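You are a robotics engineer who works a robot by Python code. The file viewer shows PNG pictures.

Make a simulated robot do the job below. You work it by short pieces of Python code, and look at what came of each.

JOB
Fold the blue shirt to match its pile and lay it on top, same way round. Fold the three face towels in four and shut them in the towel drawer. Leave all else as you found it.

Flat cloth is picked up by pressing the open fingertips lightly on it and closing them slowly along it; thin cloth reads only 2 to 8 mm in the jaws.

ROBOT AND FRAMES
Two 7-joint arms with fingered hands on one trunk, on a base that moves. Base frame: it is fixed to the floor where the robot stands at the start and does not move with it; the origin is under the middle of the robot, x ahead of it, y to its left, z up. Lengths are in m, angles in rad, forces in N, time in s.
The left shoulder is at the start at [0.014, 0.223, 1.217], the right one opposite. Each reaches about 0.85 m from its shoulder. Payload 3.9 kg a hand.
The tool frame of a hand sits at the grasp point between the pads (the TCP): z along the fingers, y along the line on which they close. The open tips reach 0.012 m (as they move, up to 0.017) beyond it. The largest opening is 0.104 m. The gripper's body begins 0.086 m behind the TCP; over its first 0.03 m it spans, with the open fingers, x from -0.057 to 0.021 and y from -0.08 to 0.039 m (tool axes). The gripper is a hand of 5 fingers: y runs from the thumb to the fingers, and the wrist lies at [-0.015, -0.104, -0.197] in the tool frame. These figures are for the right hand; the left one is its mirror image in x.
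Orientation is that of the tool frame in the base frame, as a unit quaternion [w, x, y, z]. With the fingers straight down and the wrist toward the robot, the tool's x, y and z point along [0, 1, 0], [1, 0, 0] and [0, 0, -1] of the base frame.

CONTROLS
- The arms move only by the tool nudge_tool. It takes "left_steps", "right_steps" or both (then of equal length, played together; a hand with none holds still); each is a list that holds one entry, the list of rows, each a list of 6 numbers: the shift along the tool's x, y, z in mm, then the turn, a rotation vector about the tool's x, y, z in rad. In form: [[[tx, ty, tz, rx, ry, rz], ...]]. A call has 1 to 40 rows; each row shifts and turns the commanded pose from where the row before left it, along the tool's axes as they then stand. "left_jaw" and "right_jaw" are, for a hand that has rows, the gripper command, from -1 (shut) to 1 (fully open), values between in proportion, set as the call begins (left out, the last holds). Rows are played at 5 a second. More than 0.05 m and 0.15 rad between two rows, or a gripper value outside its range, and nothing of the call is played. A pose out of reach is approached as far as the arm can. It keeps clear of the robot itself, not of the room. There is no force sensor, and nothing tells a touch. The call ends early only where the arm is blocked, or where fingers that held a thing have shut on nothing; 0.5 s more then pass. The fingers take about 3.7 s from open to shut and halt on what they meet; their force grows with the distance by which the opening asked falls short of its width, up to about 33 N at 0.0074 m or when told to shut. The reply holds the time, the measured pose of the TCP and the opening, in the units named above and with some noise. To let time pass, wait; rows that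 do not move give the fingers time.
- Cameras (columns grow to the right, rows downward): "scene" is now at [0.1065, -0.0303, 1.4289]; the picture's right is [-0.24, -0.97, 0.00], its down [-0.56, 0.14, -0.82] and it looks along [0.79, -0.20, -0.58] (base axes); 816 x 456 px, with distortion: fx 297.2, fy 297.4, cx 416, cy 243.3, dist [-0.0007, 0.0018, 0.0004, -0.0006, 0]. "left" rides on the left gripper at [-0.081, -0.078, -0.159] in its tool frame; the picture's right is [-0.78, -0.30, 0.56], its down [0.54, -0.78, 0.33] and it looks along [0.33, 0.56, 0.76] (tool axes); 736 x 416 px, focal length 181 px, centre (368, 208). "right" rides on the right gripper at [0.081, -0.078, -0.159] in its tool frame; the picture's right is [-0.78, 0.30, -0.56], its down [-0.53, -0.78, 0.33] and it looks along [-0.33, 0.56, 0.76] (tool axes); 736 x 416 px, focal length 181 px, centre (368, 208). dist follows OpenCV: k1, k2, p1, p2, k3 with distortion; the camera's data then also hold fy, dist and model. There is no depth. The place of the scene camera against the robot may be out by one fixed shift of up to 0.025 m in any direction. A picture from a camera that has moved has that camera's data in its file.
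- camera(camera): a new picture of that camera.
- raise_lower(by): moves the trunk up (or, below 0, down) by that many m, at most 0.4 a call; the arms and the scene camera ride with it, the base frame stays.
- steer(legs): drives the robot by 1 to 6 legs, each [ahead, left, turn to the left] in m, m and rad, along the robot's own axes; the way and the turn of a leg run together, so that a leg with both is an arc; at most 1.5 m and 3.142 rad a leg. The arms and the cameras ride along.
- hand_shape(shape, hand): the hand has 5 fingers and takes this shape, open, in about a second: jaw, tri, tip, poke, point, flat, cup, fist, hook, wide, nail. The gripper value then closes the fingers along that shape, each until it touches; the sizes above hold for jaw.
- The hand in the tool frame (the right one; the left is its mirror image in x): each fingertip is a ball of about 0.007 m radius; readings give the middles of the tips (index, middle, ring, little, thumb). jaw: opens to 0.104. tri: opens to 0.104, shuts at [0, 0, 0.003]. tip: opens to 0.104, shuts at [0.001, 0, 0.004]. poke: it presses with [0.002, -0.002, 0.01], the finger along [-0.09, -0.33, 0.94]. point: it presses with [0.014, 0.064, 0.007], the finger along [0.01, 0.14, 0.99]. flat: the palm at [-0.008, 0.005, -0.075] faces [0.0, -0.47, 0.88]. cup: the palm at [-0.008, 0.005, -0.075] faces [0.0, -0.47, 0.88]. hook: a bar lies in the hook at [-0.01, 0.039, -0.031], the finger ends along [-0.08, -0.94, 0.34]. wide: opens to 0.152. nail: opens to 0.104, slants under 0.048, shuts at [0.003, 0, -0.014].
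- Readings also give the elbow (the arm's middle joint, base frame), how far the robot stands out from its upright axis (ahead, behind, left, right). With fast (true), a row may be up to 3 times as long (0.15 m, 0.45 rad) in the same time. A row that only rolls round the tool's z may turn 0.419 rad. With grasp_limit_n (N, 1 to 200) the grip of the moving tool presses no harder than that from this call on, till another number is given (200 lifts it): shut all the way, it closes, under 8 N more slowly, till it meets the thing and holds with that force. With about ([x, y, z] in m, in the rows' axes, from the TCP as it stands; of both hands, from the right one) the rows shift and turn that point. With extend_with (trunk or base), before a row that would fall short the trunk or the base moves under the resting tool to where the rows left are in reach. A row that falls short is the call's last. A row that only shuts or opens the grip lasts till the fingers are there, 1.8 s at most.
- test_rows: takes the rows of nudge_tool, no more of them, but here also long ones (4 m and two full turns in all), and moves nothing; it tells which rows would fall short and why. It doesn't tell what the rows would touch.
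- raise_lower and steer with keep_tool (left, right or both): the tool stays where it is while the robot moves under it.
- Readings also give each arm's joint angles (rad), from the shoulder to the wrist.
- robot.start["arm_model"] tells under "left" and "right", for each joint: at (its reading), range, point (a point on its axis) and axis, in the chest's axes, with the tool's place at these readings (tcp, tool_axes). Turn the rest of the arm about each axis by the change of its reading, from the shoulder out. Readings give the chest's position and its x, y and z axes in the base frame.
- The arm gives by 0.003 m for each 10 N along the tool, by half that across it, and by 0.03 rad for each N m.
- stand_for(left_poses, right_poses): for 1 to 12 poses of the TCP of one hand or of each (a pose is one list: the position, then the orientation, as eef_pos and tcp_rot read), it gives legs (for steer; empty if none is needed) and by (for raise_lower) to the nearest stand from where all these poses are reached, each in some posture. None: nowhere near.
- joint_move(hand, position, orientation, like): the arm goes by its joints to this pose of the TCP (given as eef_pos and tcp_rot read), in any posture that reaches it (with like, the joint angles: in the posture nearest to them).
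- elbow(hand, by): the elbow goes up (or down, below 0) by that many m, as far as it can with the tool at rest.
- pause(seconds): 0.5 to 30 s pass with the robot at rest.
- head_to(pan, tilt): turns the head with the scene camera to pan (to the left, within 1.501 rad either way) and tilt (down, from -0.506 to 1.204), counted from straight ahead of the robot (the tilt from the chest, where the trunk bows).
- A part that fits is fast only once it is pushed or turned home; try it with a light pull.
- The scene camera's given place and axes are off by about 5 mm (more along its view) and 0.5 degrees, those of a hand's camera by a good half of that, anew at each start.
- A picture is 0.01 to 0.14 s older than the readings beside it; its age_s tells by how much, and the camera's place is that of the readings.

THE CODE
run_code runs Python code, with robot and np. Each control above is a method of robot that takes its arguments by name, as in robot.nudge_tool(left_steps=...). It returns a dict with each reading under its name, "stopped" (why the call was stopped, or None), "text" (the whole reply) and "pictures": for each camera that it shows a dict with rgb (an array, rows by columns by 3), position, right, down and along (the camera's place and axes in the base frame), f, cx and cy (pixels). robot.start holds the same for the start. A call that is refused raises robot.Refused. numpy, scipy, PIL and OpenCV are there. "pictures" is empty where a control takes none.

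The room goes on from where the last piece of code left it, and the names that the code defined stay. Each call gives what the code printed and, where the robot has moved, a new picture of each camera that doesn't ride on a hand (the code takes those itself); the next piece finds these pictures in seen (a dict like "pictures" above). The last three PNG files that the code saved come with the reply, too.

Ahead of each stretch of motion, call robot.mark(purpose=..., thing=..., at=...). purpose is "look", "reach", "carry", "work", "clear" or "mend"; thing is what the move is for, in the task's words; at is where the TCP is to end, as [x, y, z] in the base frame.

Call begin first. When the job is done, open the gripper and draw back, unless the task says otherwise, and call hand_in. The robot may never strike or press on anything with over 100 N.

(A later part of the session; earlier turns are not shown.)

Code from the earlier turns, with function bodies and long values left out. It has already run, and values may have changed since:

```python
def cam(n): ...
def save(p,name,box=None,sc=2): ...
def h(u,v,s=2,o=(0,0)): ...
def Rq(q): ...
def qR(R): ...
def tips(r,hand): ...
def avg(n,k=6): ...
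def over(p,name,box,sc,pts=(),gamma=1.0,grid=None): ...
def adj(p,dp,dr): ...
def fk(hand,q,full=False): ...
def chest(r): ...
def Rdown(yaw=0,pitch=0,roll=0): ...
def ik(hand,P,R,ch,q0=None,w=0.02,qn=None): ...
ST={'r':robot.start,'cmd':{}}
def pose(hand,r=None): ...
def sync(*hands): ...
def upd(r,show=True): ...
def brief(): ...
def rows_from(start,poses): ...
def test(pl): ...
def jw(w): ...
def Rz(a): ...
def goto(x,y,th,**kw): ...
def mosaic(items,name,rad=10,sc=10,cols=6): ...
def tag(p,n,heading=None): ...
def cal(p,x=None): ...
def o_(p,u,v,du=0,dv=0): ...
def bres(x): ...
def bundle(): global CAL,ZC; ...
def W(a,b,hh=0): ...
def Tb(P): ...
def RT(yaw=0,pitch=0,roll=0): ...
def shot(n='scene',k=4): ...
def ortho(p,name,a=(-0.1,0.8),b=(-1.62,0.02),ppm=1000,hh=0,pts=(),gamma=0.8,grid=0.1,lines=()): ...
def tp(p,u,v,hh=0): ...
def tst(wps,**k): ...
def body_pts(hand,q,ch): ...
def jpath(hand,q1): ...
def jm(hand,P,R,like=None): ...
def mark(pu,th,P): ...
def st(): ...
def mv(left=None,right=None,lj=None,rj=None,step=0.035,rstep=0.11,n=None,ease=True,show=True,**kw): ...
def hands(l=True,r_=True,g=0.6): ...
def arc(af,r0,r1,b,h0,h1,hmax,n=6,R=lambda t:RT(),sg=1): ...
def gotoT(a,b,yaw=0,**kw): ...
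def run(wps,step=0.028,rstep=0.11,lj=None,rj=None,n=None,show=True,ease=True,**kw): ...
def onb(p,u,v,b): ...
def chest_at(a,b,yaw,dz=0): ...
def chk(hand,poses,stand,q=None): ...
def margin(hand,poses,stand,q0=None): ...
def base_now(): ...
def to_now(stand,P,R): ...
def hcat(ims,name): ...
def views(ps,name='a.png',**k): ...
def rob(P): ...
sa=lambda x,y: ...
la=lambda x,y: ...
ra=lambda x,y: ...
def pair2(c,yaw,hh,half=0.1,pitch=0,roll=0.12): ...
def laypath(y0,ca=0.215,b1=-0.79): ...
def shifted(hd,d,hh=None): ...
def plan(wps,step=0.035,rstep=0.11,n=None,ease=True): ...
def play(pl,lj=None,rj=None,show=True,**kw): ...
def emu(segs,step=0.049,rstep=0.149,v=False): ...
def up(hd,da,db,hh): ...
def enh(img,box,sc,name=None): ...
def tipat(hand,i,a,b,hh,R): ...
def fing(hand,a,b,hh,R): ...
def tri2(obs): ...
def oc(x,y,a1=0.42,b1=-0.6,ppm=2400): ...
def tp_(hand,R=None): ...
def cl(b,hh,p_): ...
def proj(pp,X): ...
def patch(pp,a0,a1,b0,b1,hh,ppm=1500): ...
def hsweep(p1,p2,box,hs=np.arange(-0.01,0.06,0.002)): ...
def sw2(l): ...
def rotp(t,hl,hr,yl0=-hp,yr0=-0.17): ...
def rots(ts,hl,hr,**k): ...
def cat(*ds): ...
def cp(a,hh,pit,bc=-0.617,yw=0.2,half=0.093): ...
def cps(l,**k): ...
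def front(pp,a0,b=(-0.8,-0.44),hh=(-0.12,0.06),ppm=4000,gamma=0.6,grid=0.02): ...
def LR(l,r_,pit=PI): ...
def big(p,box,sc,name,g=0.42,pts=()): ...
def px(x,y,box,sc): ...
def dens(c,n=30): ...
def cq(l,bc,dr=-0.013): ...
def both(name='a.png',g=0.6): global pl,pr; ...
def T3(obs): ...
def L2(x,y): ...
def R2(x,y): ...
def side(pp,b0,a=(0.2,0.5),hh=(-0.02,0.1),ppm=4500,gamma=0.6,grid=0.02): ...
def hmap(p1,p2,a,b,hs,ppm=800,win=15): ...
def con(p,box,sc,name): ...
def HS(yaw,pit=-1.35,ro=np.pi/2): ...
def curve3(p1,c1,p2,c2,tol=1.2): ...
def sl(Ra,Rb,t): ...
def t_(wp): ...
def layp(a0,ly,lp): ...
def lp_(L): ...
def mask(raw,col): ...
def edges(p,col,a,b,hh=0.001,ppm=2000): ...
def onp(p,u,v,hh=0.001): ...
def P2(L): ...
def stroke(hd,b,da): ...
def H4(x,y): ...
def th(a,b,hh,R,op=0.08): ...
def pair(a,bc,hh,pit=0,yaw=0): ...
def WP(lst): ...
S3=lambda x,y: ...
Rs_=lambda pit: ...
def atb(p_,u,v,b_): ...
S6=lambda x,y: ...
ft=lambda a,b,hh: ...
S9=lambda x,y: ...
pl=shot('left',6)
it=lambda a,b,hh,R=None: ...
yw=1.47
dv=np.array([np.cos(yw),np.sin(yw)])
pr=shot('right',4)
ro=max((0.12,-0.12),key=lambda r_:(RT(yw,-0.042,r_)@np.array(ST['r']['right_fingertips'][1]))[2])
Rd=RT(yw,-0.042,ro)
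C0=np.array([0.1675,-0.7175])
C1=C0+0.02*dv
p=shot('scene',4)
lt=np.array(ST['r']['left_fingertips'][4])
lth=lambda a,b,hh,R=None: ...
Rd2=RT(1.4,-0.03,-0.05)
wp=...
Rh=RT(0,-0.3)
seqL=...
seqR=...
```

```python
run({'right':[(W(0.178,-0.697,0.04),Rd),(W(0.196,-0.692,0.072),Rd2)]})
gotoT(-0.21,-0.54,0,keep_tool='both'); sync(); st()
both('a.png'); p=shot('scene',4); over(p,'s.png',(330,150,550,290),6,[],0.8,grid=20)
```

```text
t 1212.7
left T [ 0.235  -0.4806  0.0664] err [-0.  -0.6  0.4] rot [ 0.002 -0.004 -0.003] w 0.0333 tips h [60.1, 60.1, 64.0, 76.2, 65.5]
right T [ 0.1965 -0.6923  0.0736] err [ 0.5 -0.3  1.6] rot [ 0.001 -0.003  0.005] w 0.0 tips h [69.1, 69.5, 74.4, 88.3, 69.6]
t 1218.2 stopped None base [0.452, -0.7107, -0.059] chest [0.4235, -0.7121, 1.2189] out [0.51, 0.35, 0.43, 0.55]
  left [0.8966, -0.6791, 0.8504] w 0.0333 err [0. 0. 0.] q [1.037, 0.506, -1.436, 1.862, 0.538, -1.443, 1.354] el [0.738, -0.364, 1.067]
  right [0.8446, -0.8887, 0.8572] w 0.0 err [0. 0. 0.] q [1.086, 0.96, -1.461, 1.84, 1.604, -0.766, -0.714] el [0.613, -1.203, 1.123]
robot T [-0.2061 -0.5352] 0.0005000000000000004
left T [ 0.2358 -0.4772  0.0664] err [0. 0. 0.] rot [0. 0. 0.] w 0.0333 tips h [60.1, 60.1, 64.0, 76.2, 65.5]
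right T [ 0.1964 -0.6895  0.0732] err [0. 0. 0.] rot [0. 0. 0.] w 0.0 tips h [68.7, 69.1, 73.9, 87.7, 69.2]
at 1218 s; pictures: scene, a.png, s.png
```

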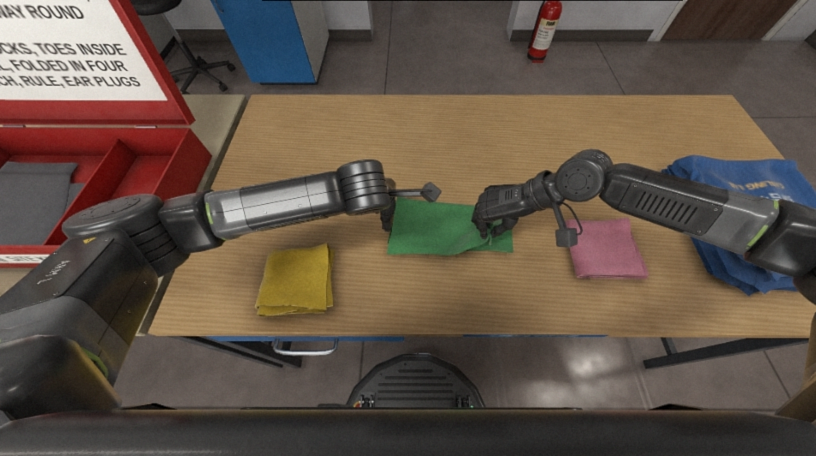

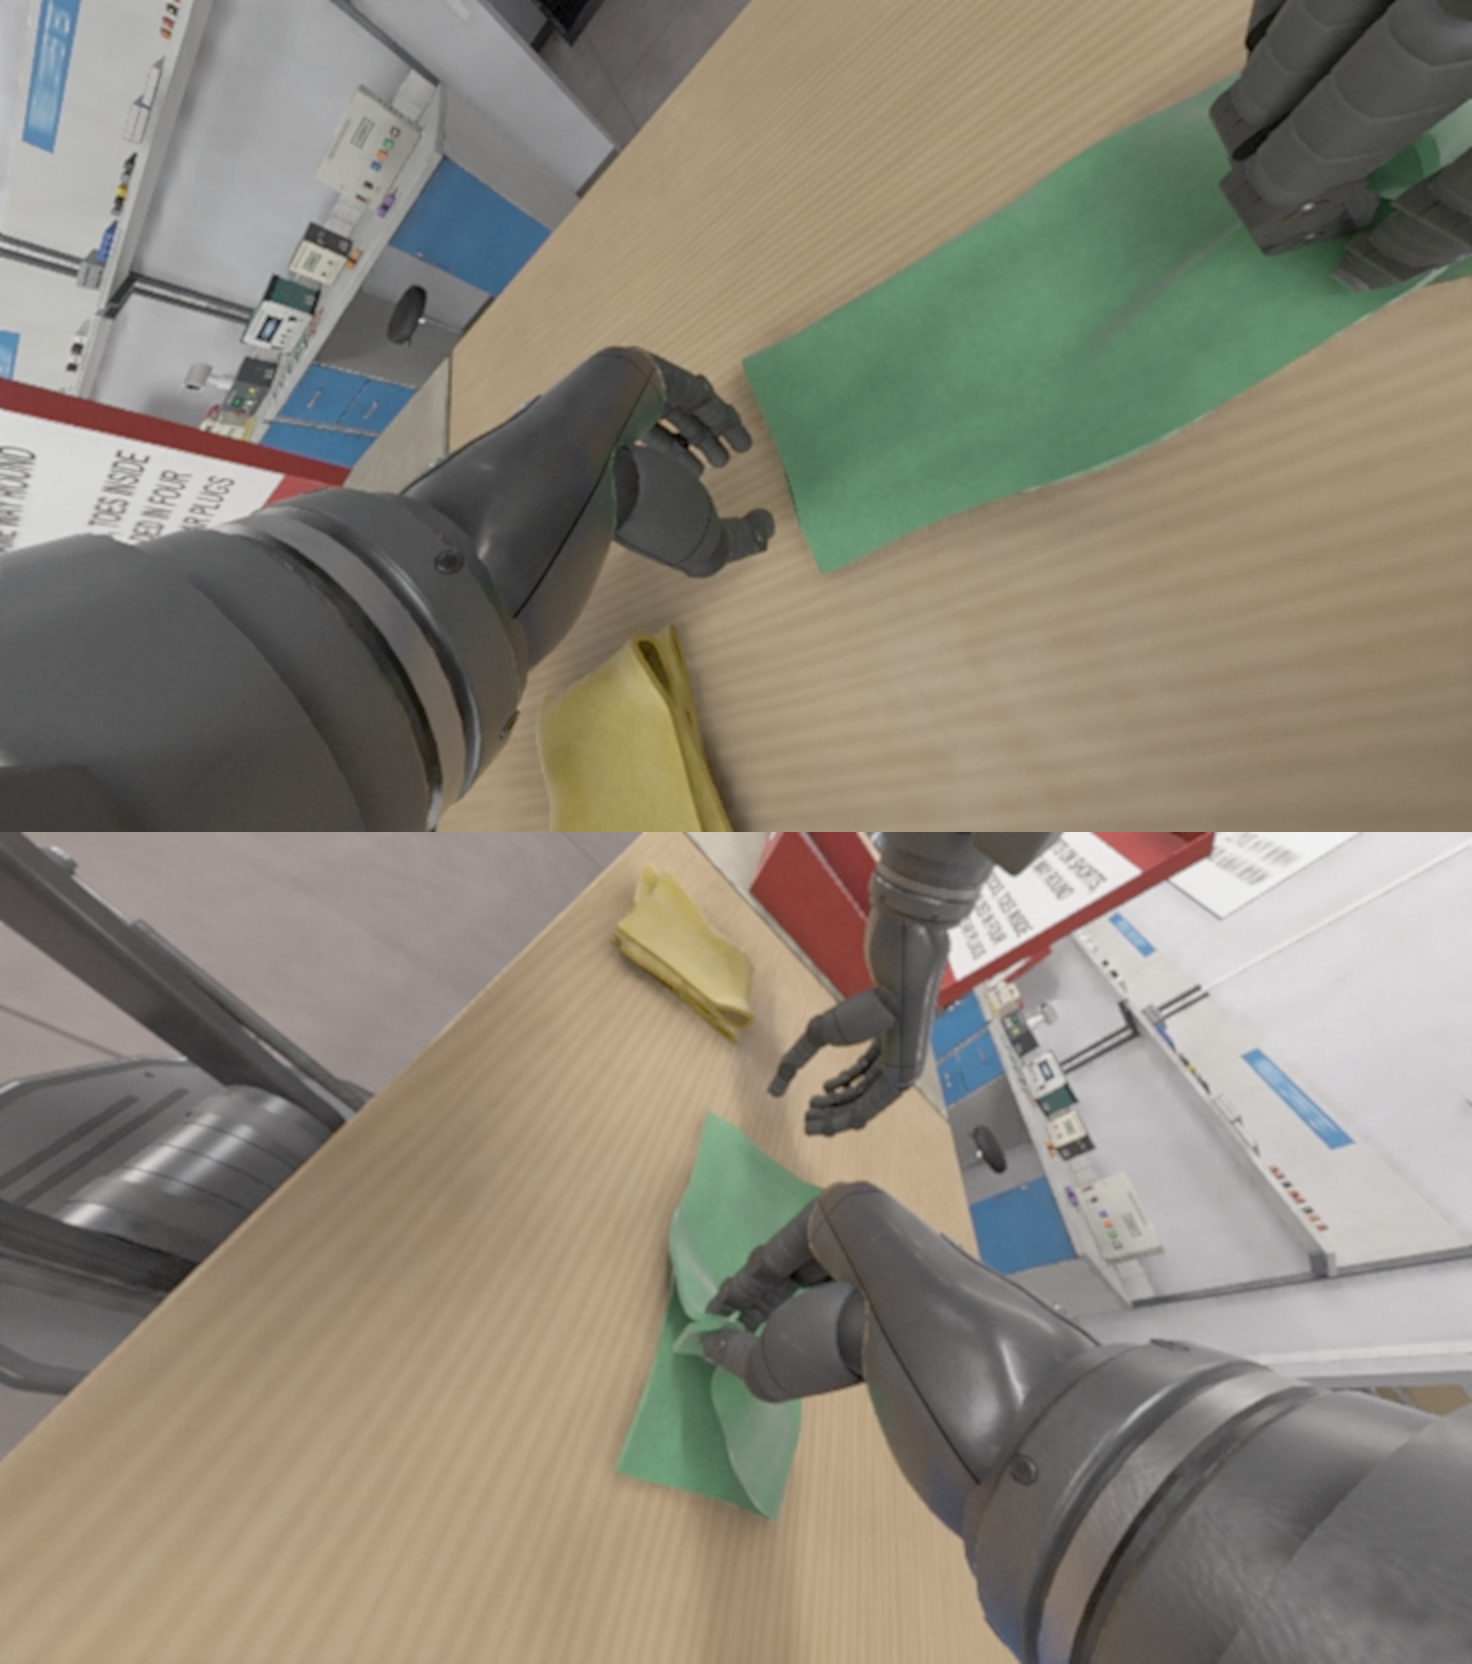

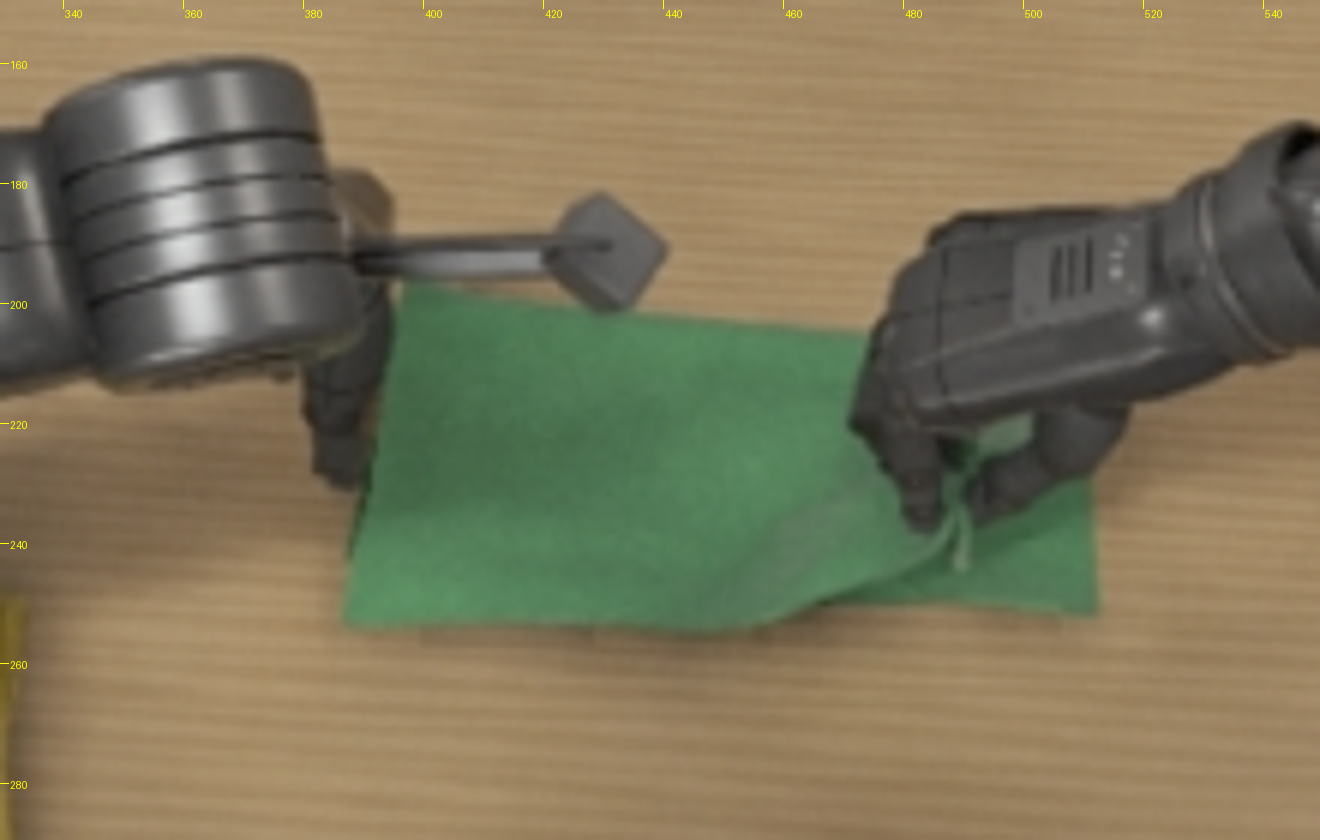

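```python
Rh=RT(-0.25,-0.42)
lt=np.array([0.0002,-0.030,0.003])
wp={'right':[(W(0.198,-0.694,0.08),Rd2),(W(0.20,-0.698,0.088),Rd2)],'left':[(W(0.19,-0.55,0.065),RT(-0.12,-0.15)),lth(0.150,-0.622,0.026)]}
print(t_({'left':wp['left']+[lth(0.17,-0.628,0.013),lth(0.21,-0.628,0.013),lth(0.21,-0.52,0.013)],'right':wp['right']+[wp['right'][-1]]*3}))
mark('mend','green face towel',wp['left'][-1][0])
run(wp,lj=0.045)
both('a.png'); p=shot('scene',4); over(p,'s.png',(330,150,550,290),6,[],0.8,grid=20)
```

```text
(14, 'every row is in reach')
t 1220.7
left T [ 0.1748 -0.628   0.0411] err [-0.6  0.6  0.1] rot [-0.     0.002 -0.001] w 0.0439 tips h [49.1, 49.1, 53.0, 64.4, 26.0]
right T [ 0.1988 -0.6981  0.0873] err [-1.2 -0.1 -0.7] rot [ 0.002  0.001 -0.003] w 0.0 tips h [82.8, 83.2, 88.0, 101.8, 83.3]
at 1221 s; pictures: scene, a.png, s.png
```

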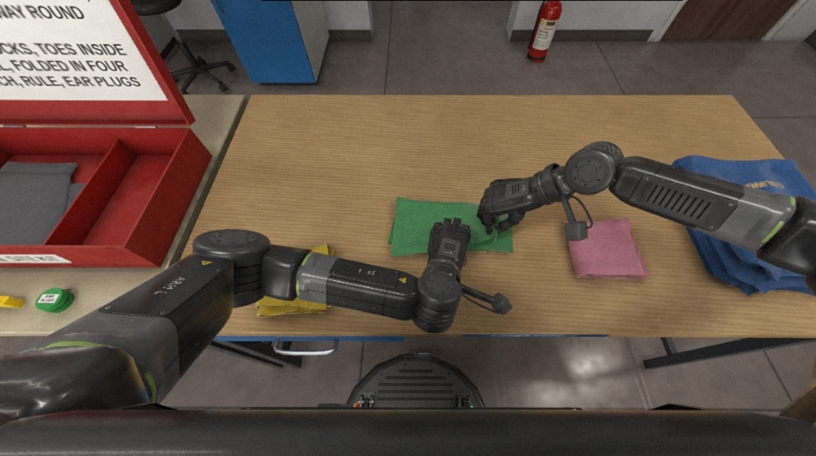

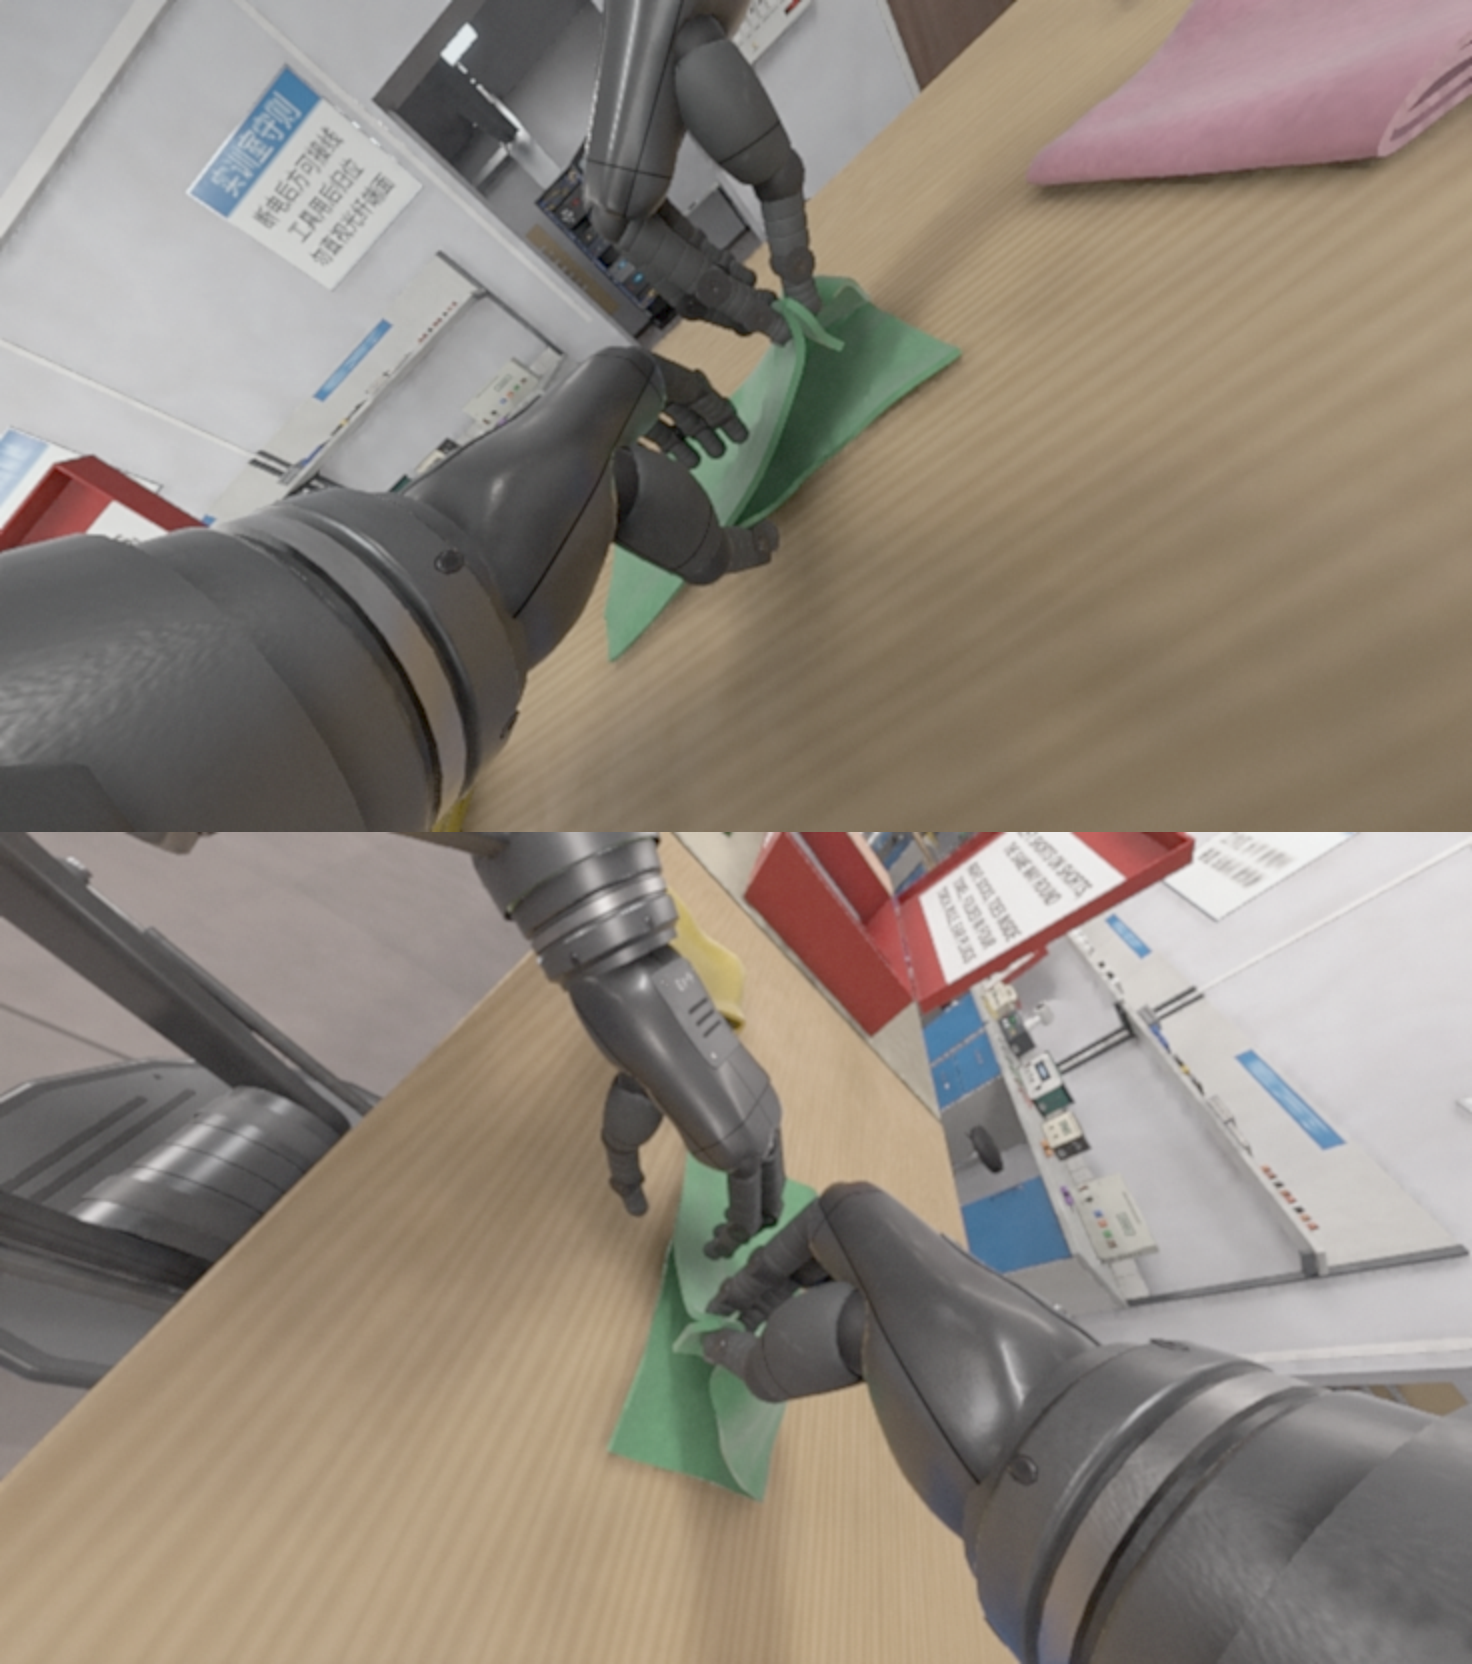

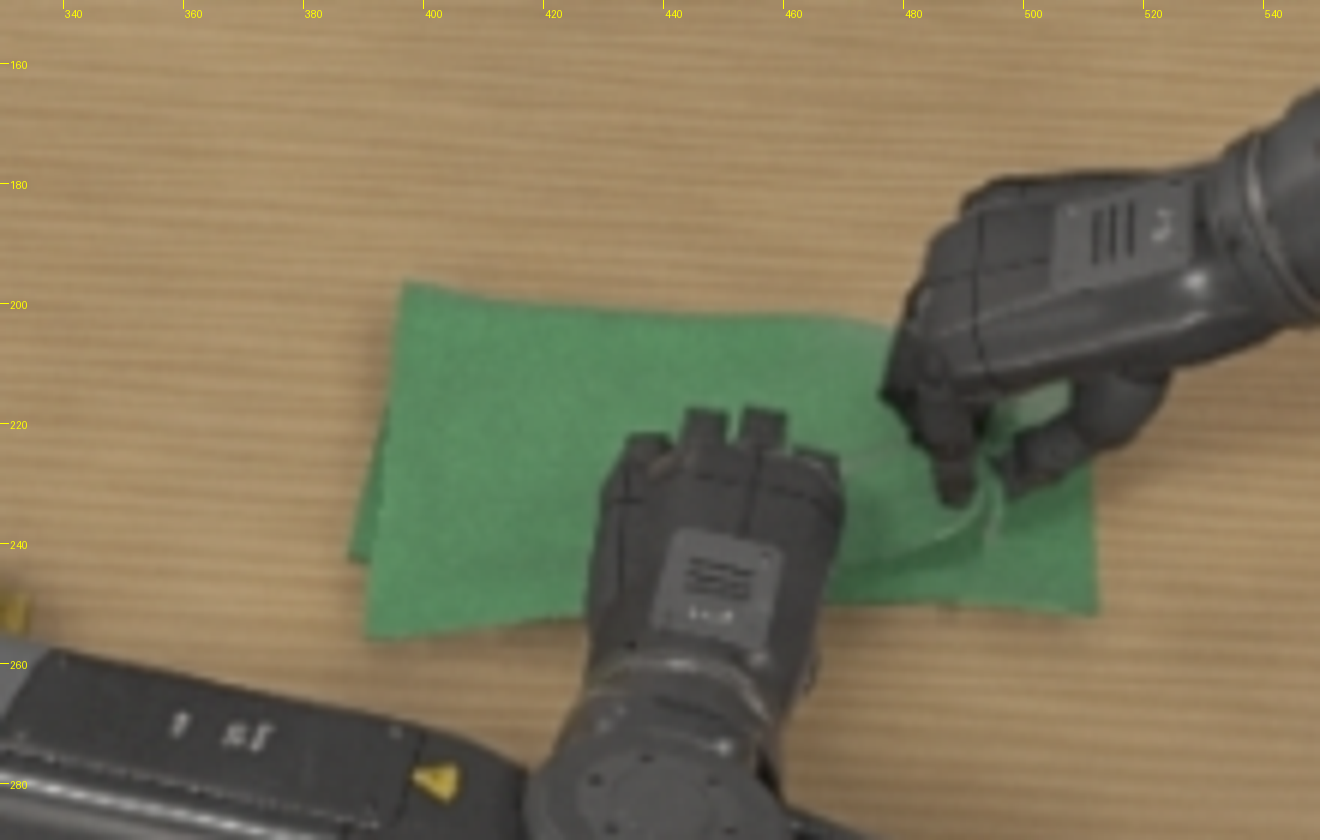

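```python
S6=lambda x,y:(p,330+x/6-0.5,150+y/6-0.5)
print('LL',onp(*S6(348,561),-0.001),'UL',onp(*S6(365,640),-0.001),onp(*L2(612,660),-0.001),'LR',onp(*S6(1100,616),-0.001),T3([L2(961,355),R2(608,1451),S6(1100,616)]))
print('lower edge',[onp(*q,-0.001).tolist() for q in [L2(870,427),L2(790,494),L2(745,523)]])
eR=[R2(*q)[1:] for q in [(688,1160),(680,1205),(672,1245),(676,1275),(684,1300),(695,1317)]]
for q in curve3(pl,[L2(*q)[1:] for q in [(735,522),(752,495),(768,465),(783,425),(798,380)]],pr,eR): print(q)
print('fold',[onp(*q,0.01).tolist() for q in [S6(405,282),S6(600,308),S6(820,315),R2(762,1500)]])
print([np.round(Tb(t),4) for t in tips(ST['r'],'left')])
over(pl,'l.png',(290,130,490,340),6,[],0.7,grid=10);
```

```text
LL [ 0.2115 -0.4723 -0.001 ] UL [ 0.1764 -0.4806 -0.001 ] [ 0.1762 -0.4831 -0.001 ] LR [ 0.1872 -0.767  -0.001 ] (array([ 0.186, -0.765,  0.   ]), [[-0.3, -0.5], [-0.5, 0.7], [-0.4, 0.1]])
lower edge [[0.1892, -0.7015, -0.001], [0.1889, -0.6384, -0.001], [0.1948, -0.6032, -0.001]]
((367.25, 260.75), [0.183, -0.604, 0.015], 0.3)
((375.75, 247.25), [0.18, -0.625, 0.025], 0.0)
((383.75, 232.25), [0.177, -0.644, 0.036], 0.3)
((391.25, 212.25), [0.178, -0.665, 0.049], 0.0)
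((398.75, 189.75), [0.182, -0.685, 0.061], 0.2)
fold [[0.342, -0.4912, 0.01], [0.3282, -0.5743, 0.01], [0.3246, -0.6672, 0.01], [0.2985, -0.7785, 0.01]]
[array([ 0.1997, -0.6412,  0.0491]), array([ 0.2042, -0.6242,  0.0491]), array([ 0.2082, -0.6085,  0.053 ]), array([ 0.2094, -0.5935,  0.0644]), array([ 0.1492, -0.6217,  0.026 ])]
at 1221 s; pictures: l.png
```

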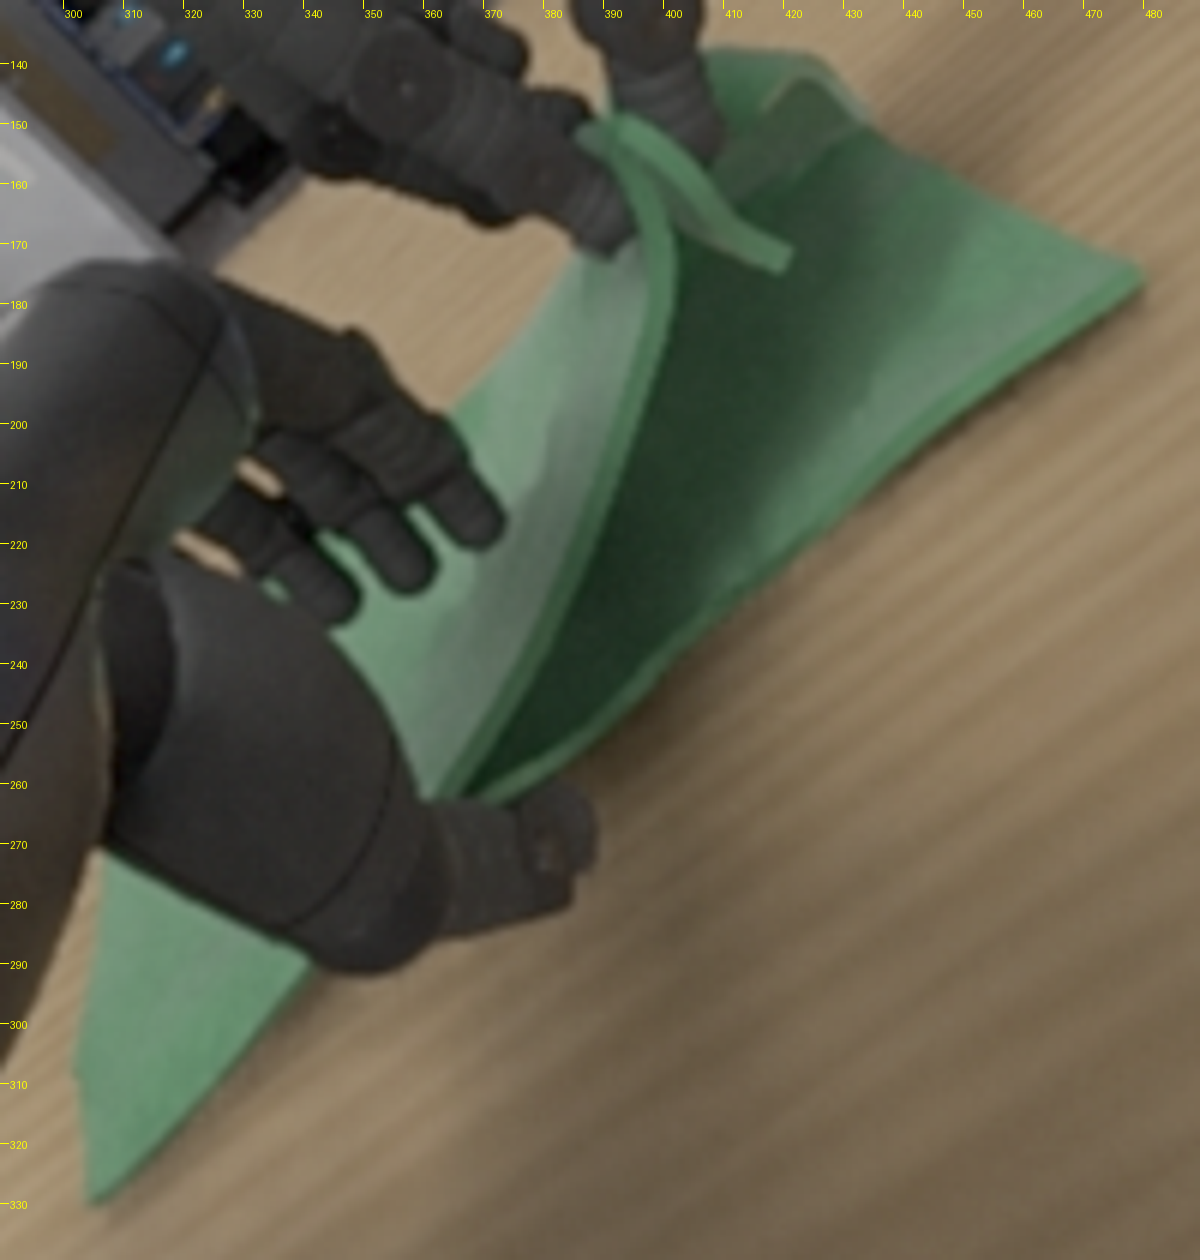

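```python
Rh2=RT(-0.1,-0.42)
mark('mend','green face towel',lth(0.207,-0.52,0.0135,Rh2)[0])
run({'left':[lth(0.162,-0.632,0.0145),lth(0.185,-0.637,0.0135),lth(0.206,-0.632,0.0135),lth(0.209,-0.60,0.0135),lth(0.208,-0.518,0.0135,Rh2)]},step=0.012)
both('a.png'); p=shot('scene',4); over(p,'s.png',(330,150,550,290),6,[],0.8,grid=20)
```

```text
t 1225.1
left T [ 0.2337 -0.5208  0.0284] err [-0.3 -0.  -0.1] rot [ 0.003  0.002 -0.003] w 0.0442 tips h [36.4, 36.4, 40.4, 51.8, 13.3]
right T [ 0.1988 -0.6979  0.0873] err [-1.2  0.1 -0.7] rot [ 0.002  0.001 -0.003] w 0.0 tips h [82.8, 83.2, 88.0, 101.8, 83.3]
at 1225 s; pictures: scene, a.png, s.png
```

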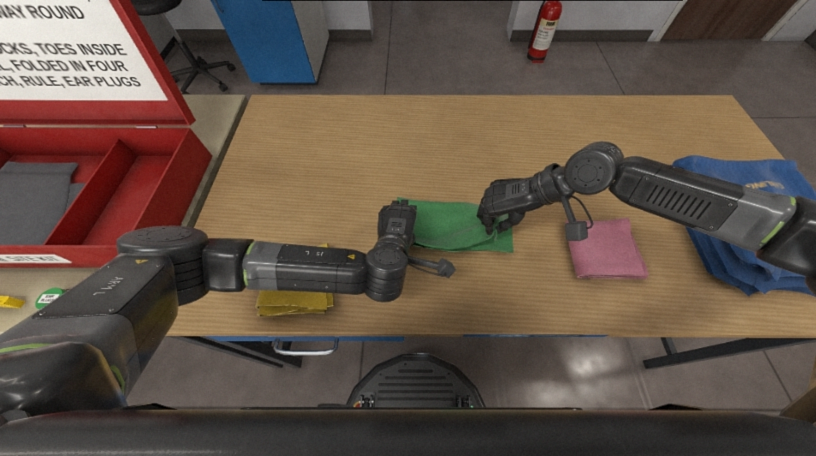

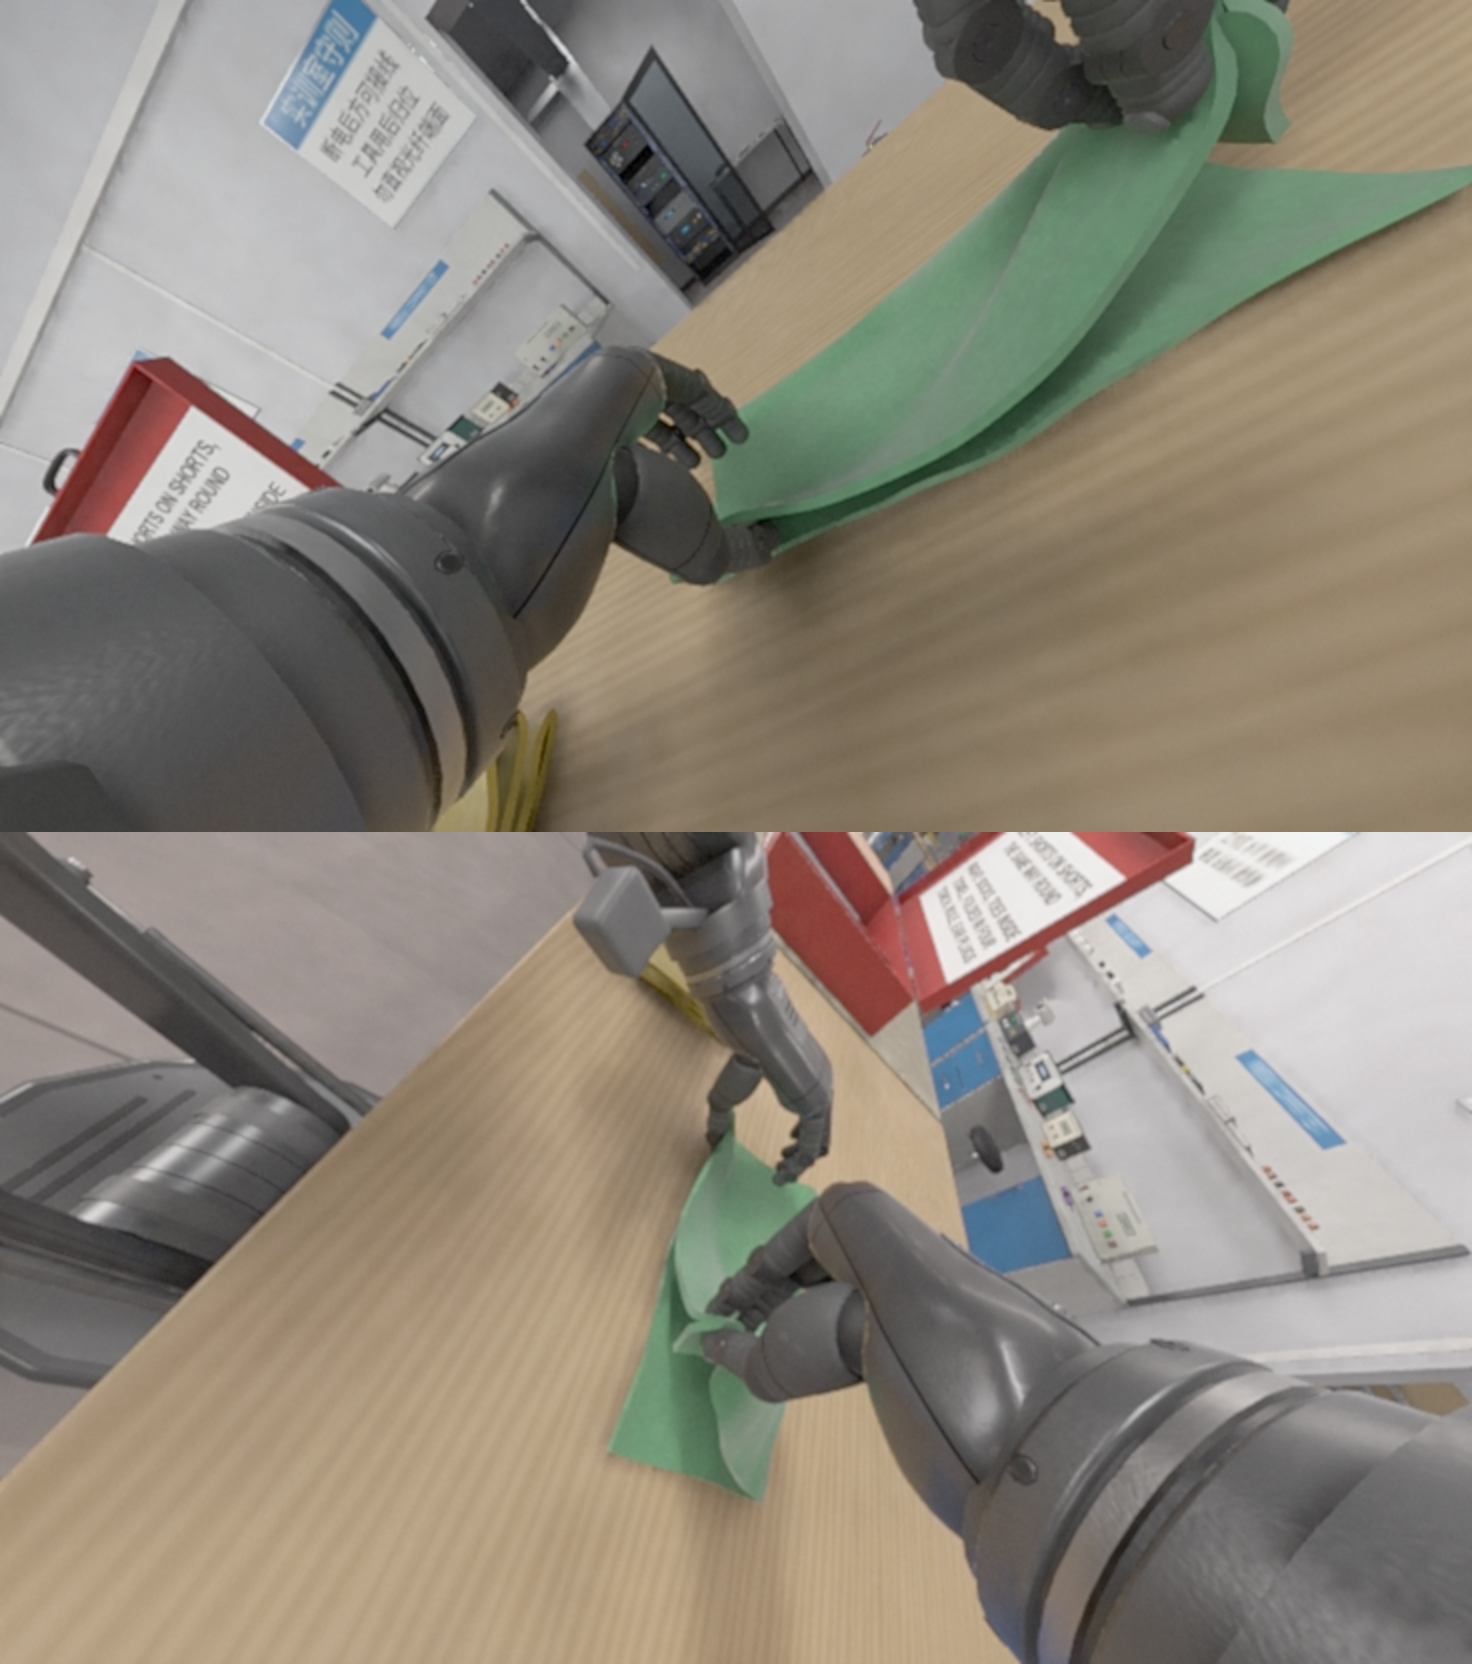

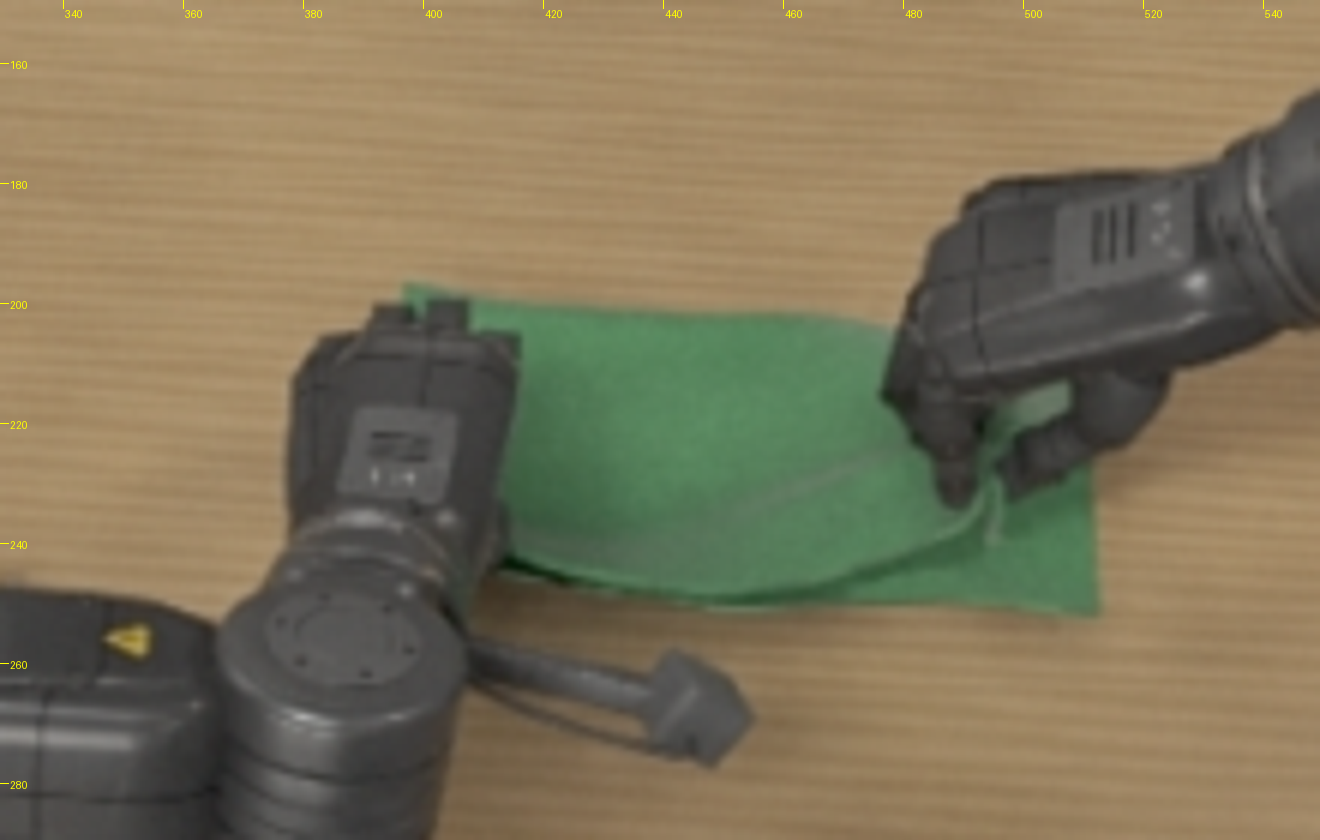

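```python
pl=shot('left',6); pr=shot('right',6)
over(pl,'l.png',(325,200,445,305),11,[],0.7,grid=10); over(pr,'r.png',(330,110,430,210),11,[np.array(t) for t in tips(ST['r'],'left')],0.7,grid=10);
print([np.round(Tb(t),4) for t in tips(ST['r'],'left')])
```

```text
[array([ 0.2603, -0.5302,  0.0364]), array([ 0.2622, -0.5128,  0.0364]), array([ 0.2639, -0.4966,  0.0404]), array([ 0.2629, -0.4817,  0.0518]), array([ 0.2075, -0.5183,  0.0133])]
at 1225 s; pictures: l.png, r.png
```

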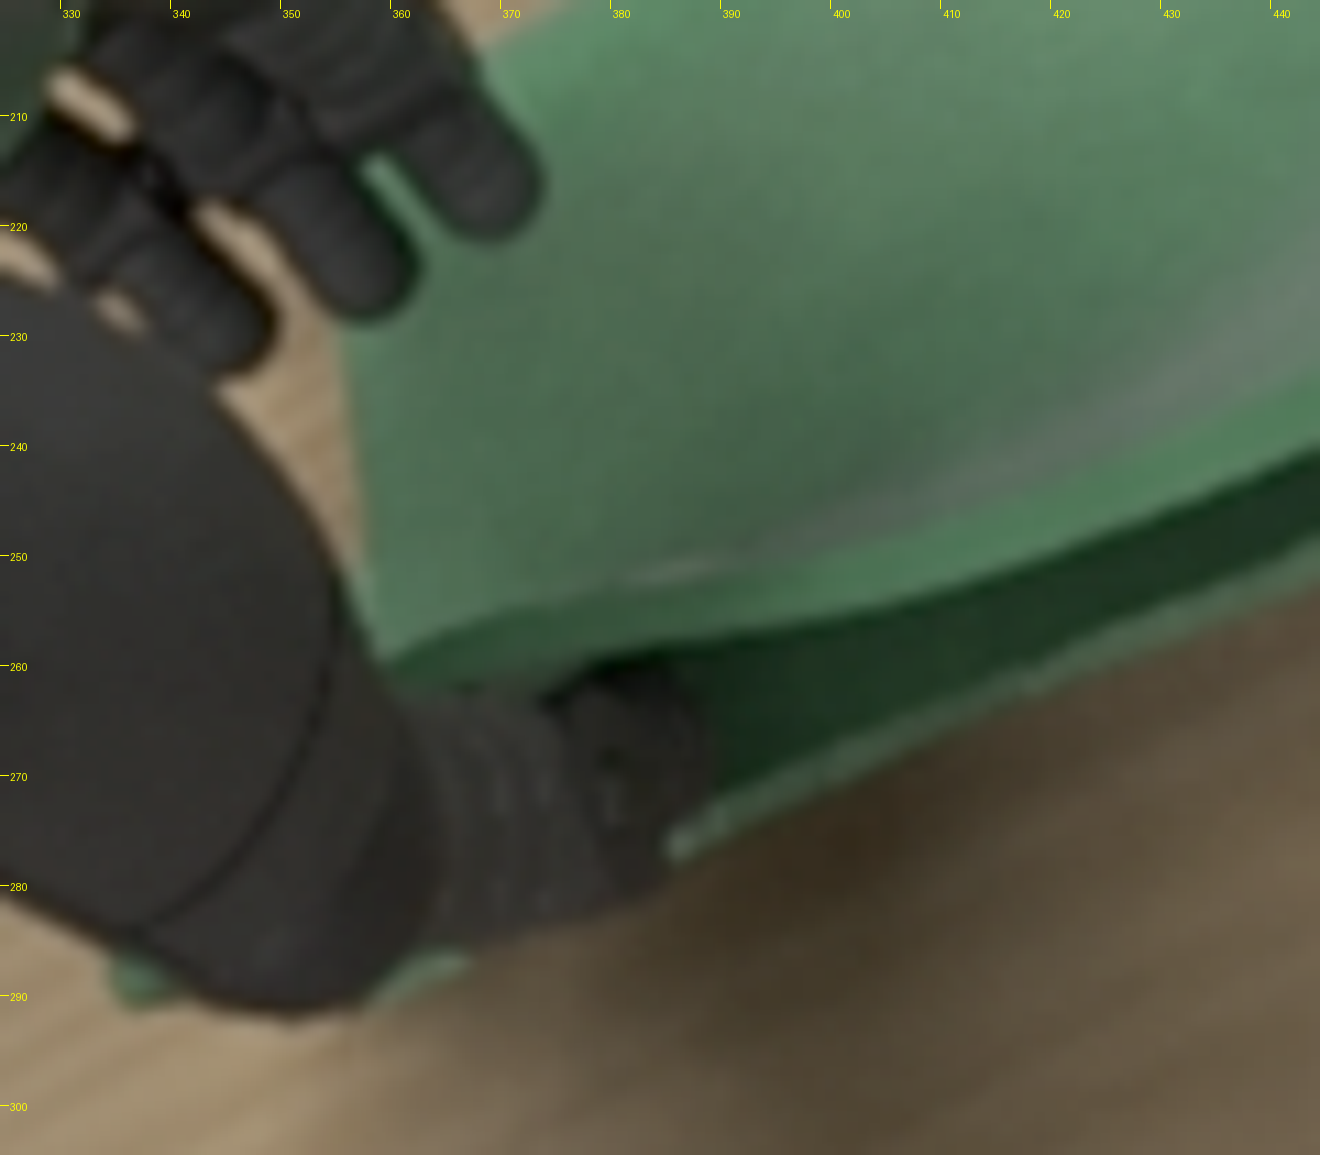

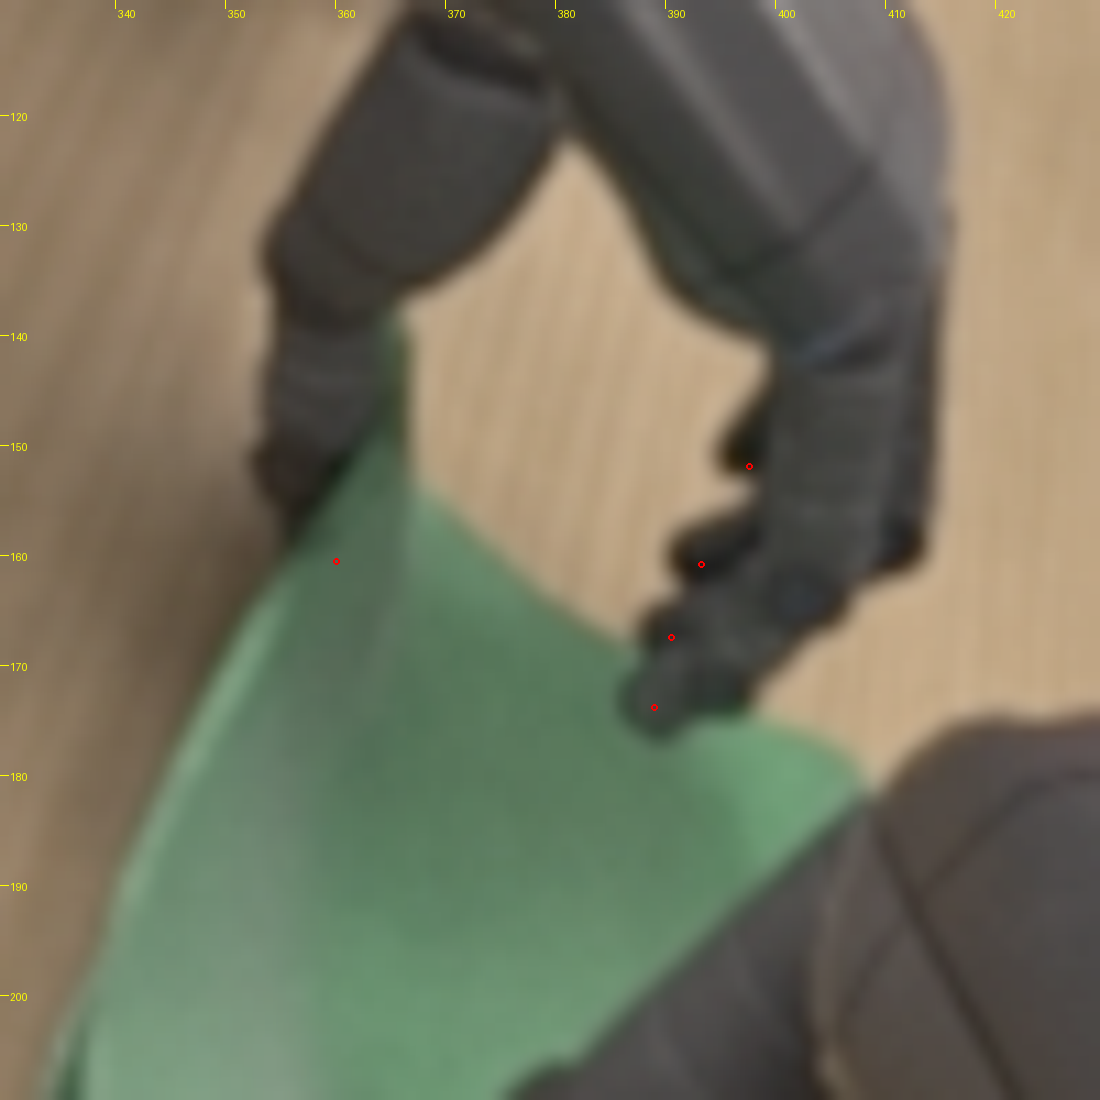

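```python
import time
both('b.png',1.0)
```

```text
at 1225 s; pictures: b.png
```

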